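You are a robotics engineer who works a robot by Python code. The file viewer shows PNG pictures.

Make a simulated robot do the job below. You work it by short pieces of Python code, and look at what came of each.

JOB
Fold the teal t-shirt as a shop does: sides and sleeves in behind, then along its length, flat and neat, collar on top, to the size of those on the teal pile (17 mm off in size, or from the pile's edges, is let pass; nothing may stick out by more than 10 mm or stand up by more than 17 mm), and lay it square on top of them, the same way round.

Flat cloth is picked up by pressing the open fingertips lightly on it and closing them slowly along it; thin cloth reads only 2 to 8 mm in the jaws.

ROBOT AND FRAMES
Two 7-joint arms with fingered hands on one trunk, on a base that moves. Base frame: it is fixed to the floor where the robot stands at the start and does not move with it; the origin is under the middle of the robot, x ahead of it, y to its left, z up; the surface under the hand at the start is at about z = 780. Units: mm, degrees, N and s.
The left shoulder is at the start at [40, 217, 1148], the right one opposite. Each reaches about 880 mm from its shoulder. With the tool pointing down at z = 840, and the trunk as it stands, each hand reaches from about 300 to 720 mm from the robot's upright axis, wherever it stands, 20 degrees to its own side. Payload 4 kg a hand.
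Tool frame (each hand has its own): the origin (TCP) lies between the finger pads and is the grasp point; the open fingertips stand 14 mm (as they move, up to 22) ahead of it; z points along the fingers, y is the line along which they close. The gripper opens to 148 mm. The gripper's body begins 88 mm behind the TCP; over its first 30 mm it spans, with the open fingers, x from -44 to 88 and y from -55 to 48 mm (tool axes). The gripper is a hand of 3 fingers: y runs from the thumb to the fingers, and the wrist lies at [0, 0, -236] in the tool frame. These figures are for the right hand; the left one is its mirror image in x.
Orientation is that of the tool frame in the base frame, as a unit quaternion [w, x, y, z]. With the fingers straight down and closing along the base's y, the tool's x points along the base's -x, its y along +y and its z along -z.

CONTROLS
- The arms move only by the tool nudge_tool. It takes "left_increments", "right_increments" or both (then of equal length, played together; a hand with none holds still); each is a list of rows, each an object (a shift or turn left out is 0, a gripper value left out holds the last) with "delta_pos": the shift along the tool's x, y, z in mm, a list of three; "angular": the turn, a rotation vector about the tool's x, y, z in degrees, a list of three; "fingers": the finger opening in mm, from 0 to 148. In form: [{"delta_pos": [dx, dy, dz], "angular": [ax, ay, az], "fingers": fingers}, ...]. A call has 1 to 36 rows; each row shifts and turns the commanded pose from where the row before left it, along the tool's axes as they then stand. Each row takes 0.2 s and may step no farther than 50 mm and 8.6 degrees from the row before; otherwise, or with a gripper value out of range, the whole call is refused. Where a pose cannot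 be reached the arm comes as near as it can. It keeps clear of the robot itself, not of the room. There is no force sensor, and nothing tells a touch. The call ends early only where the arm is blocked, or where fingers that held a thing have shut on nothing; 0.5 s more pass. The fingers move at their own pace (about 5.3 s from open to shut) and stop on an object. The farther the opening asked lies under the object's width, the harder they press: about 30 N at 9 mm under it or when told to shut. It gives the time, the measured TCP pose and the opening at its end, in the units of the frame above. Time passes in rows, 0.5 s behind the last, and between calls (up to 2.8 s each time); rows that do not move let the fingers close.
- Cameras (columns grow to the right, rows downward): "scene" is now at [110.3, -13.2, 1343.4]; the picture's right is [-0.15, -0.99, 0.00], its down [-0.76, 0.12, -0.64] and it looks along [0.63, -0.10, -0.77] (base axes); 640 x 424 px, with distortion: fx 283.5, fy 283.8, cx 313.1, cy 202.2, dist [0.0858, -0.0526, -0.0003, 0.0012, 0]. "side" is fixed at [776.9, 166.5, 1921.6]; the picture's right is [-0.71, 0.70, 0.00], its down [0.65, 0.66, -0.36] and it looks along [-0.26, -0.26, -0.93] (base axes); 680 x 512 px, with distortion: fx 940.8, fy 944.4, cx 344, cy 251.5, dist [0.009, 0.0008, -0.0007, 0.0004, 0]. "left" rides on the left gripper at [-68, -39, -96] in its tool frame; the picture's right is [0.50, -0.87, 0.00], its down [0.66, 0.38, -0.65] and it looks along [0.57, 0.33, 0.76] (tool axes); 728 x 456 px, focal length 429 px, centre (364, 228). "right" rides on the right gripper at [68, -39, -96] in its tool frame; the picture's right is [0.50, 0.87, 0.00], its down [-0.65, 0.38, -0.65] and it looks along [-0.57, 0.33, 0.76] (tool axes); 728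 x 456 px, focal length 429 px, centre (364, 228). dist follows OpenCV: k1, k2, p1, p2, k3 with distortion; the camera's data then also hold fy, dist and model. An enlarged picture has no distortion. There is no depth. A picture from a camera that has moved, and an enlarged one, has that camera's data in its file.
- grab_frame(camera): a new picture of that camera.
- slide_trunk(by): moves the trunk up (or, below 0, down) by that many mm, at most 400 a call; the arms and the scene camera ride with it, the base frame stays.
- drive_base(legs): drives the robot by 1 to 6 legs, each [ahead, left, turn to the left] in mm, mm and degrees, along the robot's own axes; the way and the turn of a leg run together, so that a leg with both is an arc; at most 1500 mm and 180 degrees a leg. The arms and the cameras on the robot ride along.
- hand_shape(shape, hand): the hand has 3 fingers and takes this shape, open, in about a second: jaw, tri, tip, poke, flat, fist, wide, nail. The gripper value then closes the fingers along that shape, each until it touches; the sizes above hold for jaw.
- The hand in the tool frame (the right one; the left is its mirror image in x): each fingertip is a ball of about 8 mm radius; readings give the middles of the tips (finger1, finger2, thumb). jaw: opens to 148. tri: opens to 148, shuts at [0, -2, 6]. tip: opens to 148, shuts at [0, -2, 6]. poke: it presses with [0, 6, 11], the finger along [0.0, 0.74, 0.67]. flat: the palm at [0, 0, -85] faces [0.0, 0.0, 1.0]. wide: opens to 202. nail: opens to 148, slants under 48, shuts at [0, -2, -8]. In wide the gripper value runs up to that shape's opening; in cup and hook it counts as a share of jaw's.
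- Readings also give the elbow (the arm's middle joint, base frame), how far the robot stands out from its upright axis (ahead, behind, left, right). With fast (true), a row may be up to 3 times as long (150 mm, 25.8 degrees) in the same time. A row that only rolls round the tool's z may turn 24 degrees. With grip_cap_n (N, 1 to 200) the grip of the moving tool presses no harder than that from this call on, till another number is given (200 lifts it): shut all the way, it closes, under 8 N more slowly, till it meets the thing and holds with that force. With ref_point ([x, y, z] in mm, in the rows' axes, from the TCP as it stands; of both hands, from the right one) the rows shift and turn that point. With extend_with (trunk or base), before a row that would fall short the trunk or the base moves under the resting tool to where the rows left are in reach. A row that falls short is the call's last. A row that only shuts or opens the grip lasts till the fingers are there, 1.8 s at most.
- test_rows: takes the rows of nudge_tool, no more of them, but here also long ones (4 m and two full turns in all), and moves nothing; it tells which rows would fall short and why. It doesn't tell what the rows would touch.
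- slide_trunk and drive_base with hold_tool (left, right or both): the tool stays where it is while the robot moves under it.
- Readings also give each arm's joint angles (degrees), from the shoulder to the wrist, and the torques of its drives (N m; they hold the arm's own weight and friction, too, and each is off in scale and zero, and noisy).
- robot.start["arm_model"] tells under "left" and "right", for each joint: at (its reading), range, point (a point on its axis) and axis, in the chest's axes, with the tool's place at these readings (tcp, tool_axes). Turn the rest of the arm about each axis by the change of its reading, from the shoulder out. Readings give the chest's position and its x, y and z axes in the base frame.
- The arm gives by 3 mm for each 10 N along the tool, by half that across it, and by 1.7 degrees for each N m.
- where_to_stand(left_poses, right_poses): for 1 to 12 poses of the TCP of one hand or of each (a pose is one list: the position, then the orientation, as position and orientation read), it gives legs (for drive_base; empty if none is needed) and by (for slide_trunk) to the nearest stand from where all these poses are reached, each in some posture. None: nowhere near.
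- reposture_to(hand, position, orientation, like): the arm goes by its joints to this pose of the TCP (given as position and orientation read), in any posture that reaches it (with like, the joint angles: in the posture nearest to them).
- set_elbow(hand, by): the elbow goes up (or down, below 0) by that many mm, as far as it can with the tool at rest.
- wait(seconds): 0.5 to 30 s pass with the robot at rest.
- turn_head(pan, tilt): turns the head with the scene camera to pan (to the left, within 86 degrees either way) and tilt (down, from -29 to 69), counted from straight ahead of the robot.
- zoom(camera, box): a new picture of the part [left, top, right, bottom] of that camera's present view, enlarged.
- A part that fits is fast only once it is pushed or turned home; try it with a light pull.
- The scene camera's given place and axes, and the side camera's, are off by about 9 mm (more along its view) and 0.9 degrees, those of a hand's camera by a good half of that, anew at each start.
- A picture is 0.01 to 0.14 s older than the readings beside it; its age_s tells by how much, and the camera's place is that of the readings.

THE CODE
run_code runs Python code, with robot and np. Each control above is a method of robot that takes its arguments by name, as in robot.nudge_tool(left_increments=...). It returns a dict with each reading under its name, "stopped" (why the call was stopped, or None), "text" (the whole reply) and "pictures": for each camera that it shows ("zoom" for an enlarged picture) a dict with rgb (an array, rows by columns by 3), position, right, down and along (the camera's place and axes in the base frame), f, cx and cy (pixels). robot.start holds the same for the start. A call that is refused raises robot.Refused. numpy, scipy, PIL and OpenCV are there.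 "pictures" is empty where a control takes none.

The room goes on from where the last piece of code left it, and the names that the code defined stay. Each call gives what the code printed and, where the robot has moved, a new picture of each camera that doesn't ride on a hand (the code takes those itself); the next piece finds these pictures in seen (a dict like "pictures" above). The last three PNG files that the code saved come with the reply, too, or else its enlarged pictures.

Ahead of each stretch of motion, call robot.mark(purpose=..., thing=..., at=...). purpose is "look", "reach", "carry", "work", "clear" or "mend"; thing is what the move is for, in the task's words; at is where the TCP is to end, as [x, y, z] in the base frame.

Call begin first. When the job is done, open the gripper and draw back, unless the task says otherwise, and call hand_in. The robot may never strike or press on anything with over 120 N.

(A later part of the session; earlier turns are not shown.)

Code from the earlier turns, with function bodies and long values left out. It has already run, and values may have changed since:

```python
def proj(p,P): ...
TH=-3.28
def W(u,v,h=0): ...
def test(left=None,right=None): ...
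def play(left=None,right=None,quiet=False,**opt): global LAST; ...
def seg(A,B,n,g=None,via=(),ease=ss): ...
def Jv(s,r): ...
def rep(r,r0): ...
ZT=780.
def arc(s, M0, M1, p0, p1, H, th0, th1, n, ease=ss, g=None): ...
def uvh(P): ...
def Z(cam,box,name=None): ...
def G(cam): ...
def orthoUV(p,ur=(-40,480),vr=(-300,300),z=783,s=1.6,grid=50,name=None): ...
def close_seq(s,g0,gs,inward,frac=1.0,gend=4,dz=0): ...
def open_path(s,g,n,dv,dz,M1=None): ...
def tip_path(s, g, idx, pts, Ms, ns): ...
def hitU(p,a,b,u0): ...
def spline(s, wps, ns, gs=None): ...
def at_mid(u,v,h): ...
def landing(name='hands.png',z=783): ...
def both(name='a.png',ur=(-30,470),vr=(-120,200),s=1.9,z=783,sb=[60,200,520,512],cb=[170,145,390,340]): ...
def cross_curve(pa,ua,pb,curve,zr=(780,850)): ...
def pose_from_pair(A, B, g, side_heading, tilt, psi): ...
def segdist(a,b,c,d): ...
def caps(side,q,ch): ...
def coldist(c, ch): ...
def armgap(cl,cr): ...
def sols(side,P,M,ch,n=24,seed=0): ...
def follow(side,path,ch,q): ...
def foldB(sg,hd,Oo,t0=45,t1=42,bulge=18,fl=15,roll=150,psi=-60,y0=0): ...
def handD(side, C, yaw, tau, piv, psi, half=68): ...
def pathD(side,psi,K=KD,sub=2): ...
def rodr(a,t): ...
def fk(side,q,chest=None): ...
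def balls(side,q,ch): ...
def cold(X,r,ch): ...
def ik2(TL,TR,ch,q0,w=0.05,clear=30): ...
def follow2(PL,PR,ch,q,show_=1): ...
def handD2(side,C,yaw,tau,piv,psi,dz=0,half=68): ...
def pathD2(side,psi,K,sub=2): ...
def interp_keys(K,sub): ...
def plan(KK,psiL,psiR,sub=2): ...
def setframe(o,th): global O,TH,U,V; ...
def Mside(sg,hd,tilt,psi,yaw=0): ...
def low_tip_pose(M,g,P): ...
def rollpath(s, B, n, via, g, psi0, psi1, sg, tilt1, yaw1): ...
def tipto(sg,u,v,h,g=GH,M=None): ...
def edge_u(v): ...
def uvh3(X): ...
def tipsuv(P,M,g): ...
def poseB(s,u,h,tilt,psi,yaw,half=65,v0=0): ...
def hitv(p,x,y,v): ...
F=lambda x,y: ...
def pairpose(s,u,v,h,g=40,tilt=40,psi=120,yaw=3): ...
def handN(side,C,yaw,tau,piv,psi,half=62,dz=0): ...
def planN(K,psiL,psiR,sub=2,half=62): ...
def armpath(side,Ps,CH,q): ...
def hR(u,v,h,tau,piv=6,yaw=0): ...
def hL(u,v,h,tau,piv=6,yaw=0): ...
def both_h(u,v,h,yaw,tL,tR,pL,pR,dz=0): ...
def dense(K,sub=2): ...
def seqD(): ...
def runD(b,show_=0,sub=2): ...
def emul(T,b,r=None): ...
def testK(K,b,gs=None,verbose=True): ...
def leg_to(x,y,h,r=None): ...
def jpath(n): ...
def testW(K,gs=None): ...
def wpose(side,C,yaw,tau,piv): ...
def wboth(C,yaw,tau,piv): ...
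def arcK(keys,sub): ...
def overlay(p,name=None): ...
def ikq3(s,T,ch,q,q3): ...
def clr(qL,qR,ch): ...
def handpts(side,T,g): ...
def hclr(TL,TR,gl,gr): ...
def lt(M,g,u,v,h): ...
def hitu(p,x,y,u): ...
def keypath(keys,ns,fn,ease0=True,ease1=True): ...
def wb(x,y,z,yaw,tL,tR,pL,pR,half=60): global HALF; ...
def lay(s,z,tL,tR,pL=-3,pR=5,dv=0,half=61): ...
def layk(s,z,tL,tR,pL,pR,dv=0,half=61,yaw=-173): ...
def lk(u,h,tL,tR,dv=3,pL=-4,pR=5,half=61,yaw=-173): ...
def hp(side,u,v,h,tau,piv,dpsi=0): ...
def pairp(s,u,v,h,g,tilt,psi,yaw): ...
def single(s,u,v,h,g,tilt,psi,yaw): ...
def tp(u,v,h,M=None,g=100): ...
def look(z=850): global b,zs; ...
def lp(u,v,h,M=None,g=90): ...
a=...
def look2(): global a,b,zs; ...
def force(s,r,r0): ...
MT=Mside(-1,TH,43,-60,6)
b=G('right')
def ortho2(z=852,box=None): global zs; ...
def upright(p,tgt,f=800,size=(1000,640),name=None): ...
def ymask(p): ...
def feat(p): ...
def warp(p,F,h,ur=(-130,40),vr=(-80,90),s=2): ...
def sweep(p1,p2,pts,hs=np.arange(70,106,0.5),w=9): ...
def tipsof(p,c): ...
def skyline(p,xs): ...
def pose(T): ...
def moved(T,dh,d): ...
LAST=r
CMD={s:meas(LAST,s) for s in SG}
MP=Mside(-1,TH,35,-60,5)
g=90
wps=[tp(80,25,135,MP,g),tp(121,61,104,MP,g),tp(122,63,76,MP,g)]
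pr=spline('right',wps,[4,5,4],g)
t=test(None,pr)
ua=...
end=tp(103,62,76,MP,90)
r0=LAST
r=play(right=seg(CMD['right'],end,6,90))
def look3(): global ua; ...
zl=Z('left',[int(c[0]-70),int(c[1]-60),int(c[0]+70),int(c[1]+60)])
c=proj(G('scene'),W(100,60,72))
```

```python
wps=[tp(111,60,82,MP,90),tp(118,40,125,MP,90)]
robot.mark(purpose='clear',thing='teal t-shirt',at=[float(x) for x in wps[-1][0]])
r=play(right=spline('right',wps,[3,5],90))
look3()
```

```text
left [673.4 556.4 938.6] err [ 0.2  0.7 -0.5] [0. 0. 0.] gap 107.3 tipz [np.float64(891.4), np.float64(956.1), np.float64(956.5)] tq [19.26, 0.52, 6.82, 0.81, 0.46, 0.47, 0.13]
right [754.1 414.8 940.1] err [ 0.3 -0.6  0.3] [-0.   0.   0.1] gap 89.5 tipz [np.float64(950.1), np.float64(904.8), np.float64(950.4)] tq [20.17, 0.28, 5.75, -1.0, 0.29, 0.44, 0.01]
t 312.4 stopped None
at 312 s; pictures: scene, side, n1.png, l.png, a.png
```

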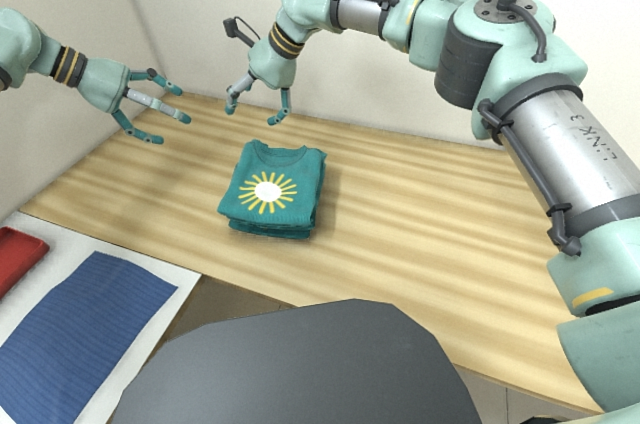

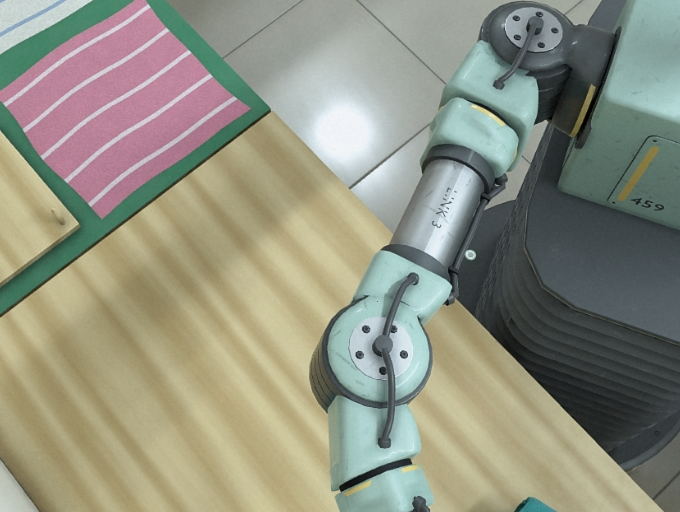

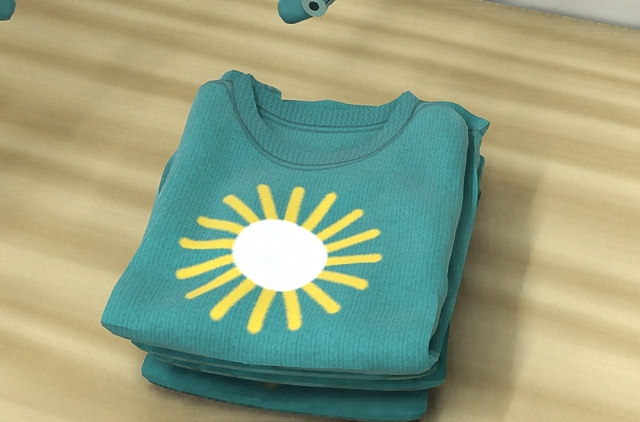

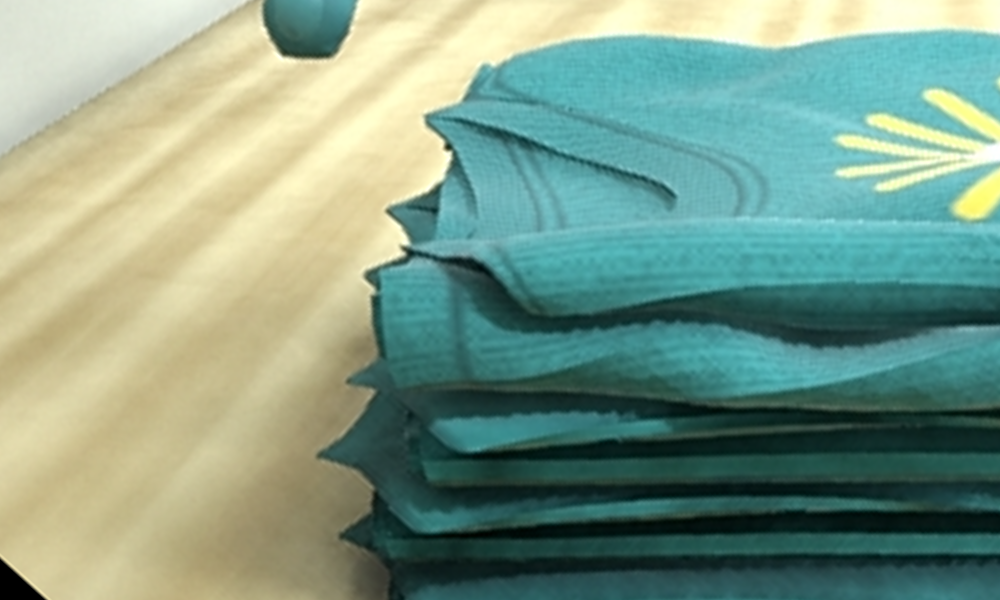

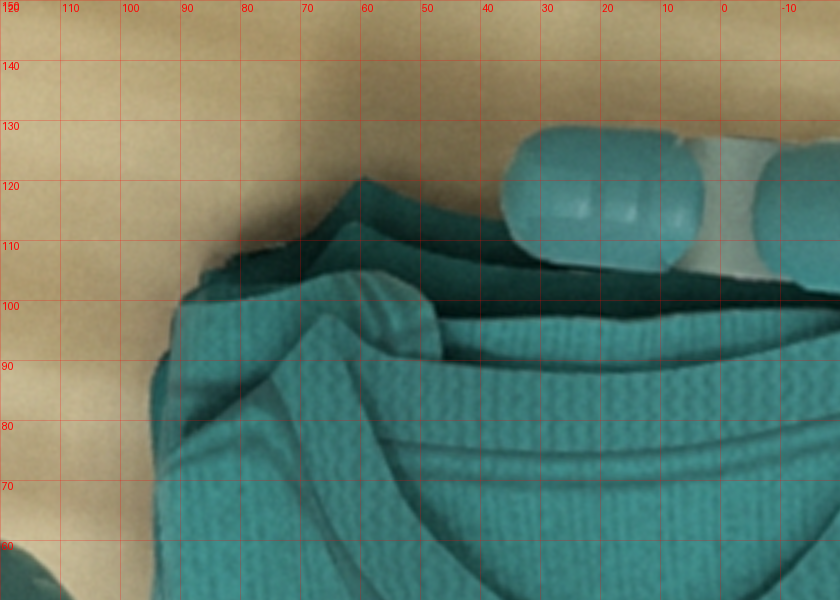

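```python
c=proj(a,W(-5,20,70)); print(c)
zl=Z('left',[150,60,470,400]); uzl=upright(zl,W(-8,30,72),f=1350,size=(1200,650),name='l.png')
for px in skyline(uzl,range(300,950,40)):
    print(px,[tuple(float(x) for x in hitv(uzl,*px,v)) for v in (-60,-68)])
orthoUV(b,ur=(-135,135),vr=(-115,125),s=3.2,grid=10,z=ZT+74,name='a.png')
```

```text
[306.57423491 247.33510355]
(300, 170) [(63.4, -60.0, 93.3), (63.4, -68.0, 91.1)]
(340, 163) [(51.5, -60.0, 94.7), (51.2, -68.0, 92.6)]
(380, 162) [(39.6, -60.0, 94.3), (39.1, -68.0, 92.2)]
(420, 162) [(27.5, -60.0, 93.6), (26.8, -68.0, 91.4)]
(460, 0) [(13.3, -60.0, 141.7), (12.3, -68.0, 140.5)]
(500, 159) [(2.8, -60.0, 93.0), (1.6, -68.0, 90.8)]
(540, 149) [(-9.8, -60.0, 95.4), (-11.3, -68.0, 93.3)]
(580, 143) [(-22.6, -60.0, 96.6), (-24.3, -68.0, 94.5)]
(620, 138) [(-35.4, -60.0, 97.5), (-37.4, -68.0, 95.4)]
(660, 139) [(-48.5, -60.0, 96.4), (-50.7, -68.0, 94.3)]
(700, 140) [(-61.7, -60.0, 95.3), (-64.3, -68.0, 93.2)]
(740, 135) [(-75.1, -60.0, 96.2), (-77.9, -68.0, 94.1)]
(780, 27) [(-86.9, -60.0, 130.0), (-89.9, -68.0, 128.6)]
(820, 145) [(-102.7, -60.0, 91.3), (-106.1, -68.0, 89.1)]
(860, 170) [(-117.5, -60.0, 81.9), (-121.1, -68.0, 79.6)]
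(900, 223) [(-133.5, -60.0, 62.4), (-137.4, -68.0, 59.6)]
(940, 222) [(-148.3, -60.0, 61.7), (-152.6, -68.0, 58.9)]
at 312 s; pictures: l.png, a.png
```

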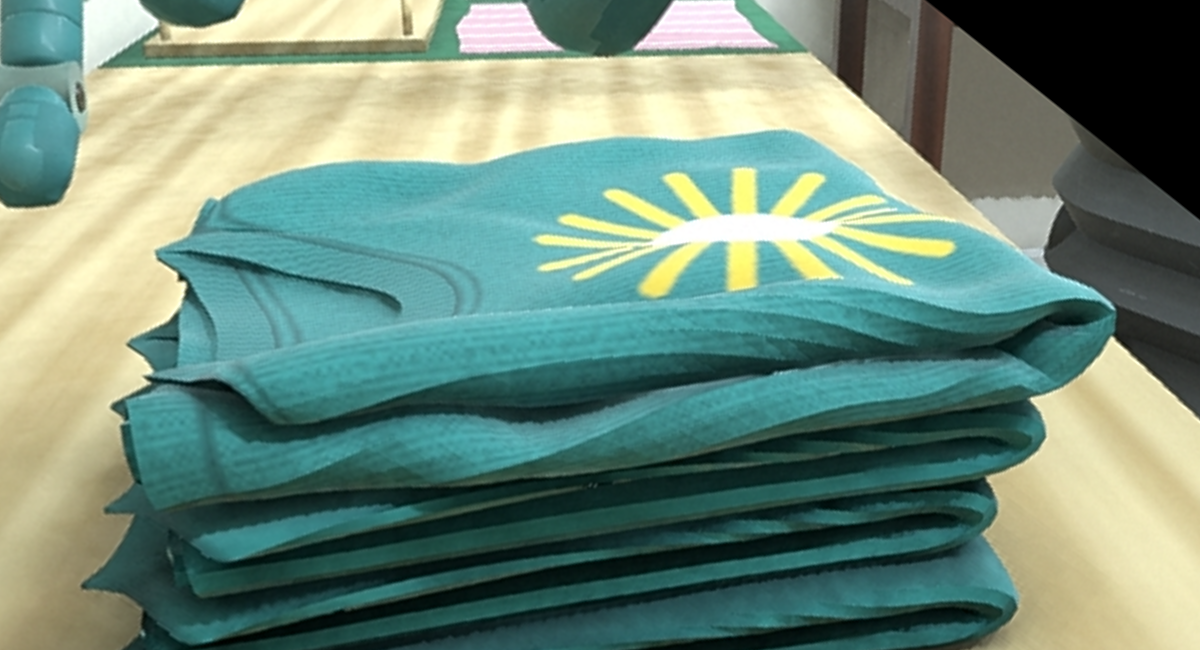

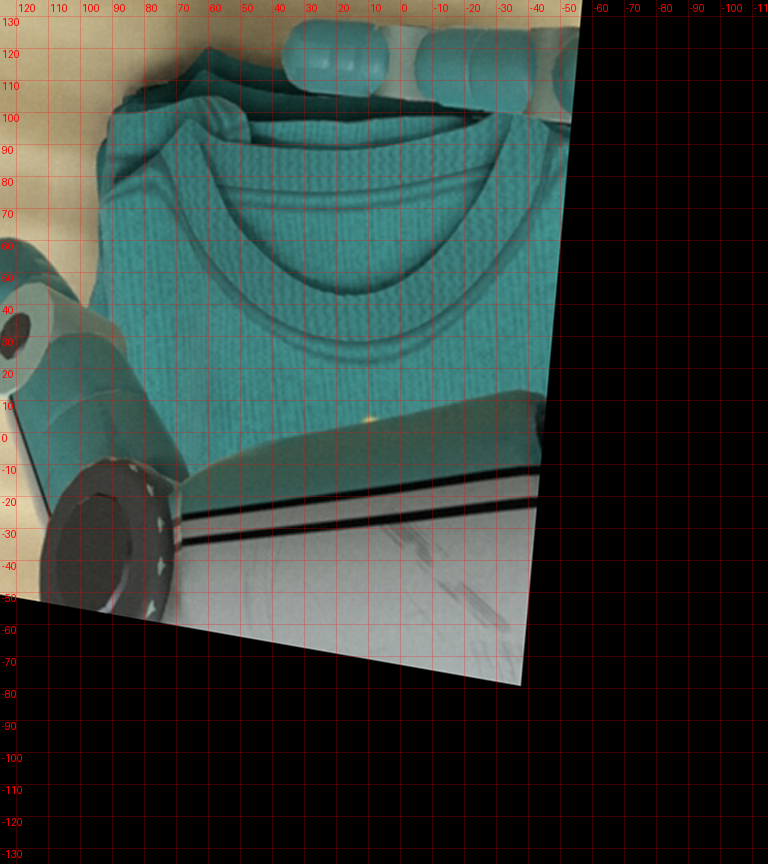

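```python
endR=tp(-10,-200,200,MT,148)
pr=seg(CMD['right'],endR,12,148,via=(tp(90,-20,200,MP,120)[0],))
endL=(CMD['left'][0]+np.array([-35,5,55.]),CMD['left'][1])
pl=seg(CMD['left'],endL,12,148)
c=min(hclr(q[:2],p[:2],148,148) for p,q in zip(pr,pl)); print(c)
t=test(pl,pr)
robot.mark(purpose='clear',thing='teal t-shirt',at=[float(x) for x in endR[0]])
if 'fall short' not in t['text'] and c>8:
    r=play(left=pl,right=pr); print(r['left_elbow'],r['right_elbow'])
    look2(); ua=upright(a,W(-5,30,70),f=1300,size=(1100,650),name='l.png')
```

```text
32.754632666916166
left_increments 12 max step 8.1 0.0
right_increments 12 max step 37.4 1.0
every row is in reach
left fingertips at the last pose, as now bent (base frame): [[611.0, 593.0, 947.0], [614.0, 505.0, 1011.0], [697.0, 575.0, 1011.0]]
right fingertips at the last pose, as now bent (base frame): [[702.0, 201.0, 1054.0], [657.0, 143.0, 1000.0], [610.0, 200.0, 1054.0]]
left [638.6 560.2 993.8] err [ 0.4 -0.5 -0.3] [0. 0. 0.] gap 148.0 tipz [np.float64(933.9), np.float64(1016.8), np.float64(1017.1)] tq [17.89, -0.49, 7.76, 0.29, 0.41, 0.42, -0.01]
right [ 656.3  177.  1040.3] err [-0.2 -0.6  0.4] [-0.3  0.1 -0.1] gap 147.3 tipz [np.float64(1063.9), np.float64(980.1), np.float64(1063.5)] tq [11.34, -4.78, 7.13, -1.97, 0.18, 0.55, 0.02]
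t 315.9 stopped None
[270.0, 629.0, 1082.0] [579.9, -253.0, 1187.0]
at 316 s; pictures: scene, side, a.png, n1.png, l.png
```

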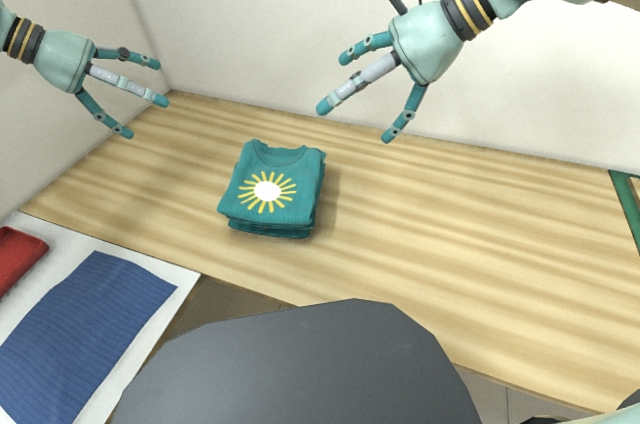

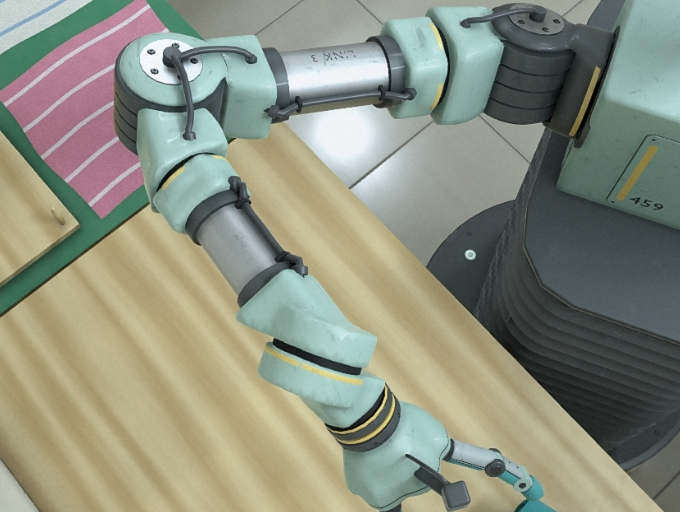

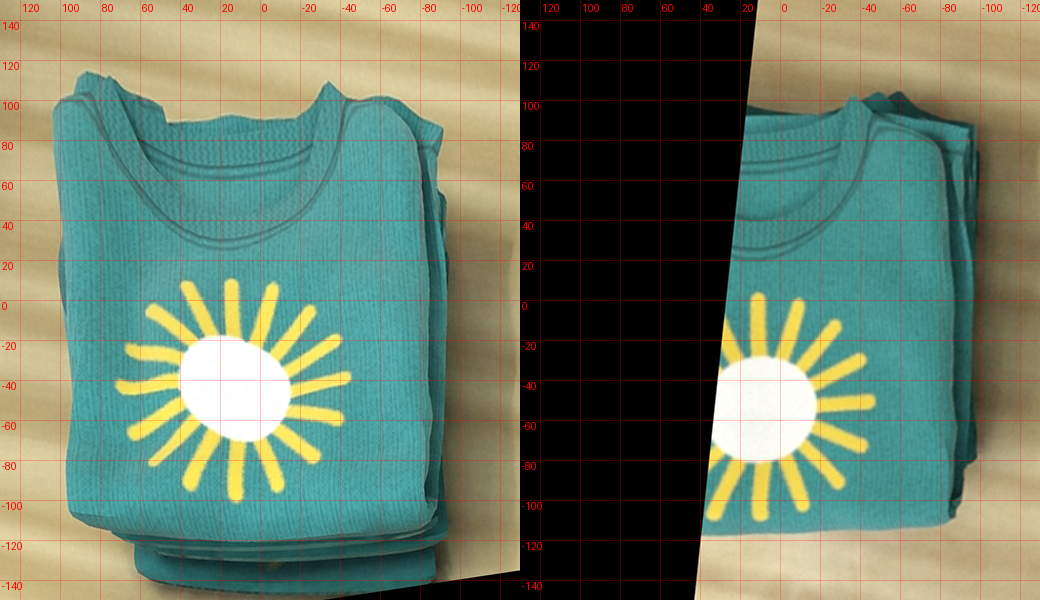

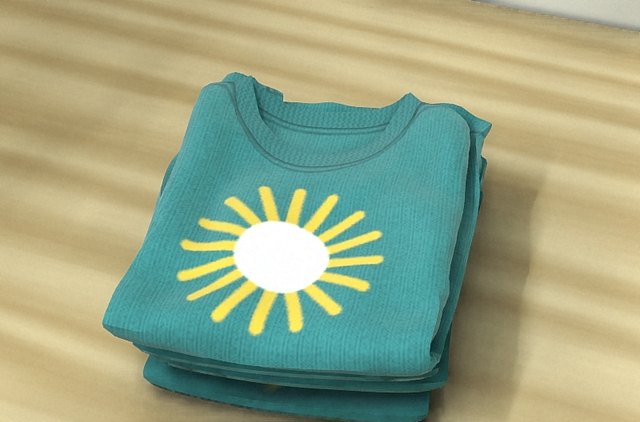

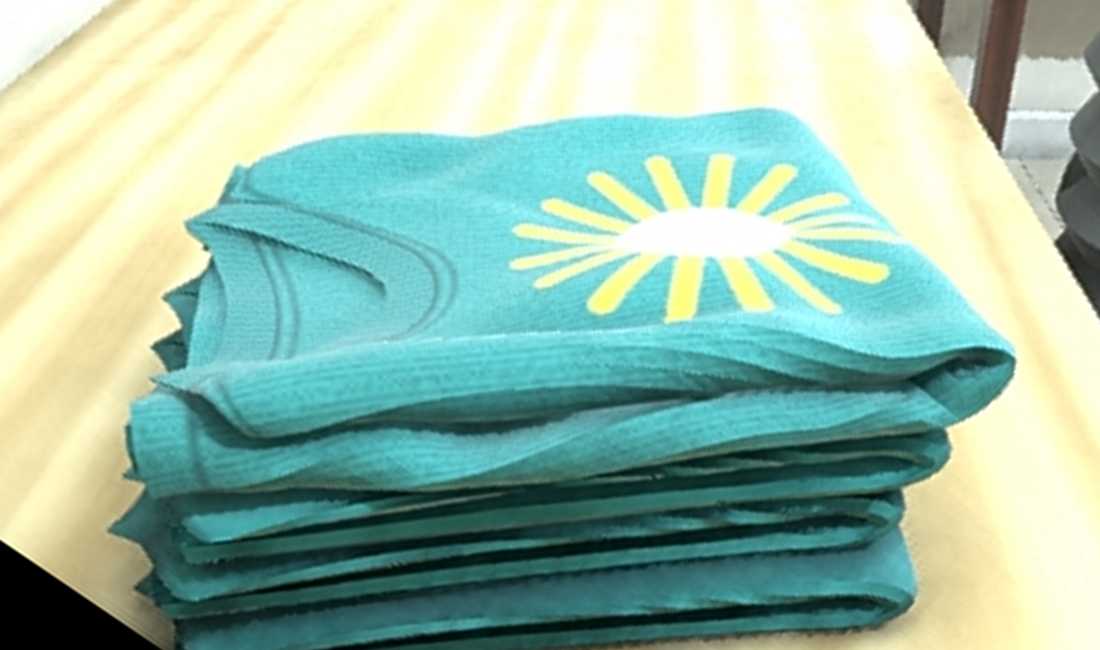

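Request:
hand_in()

```text
Handed in.
```

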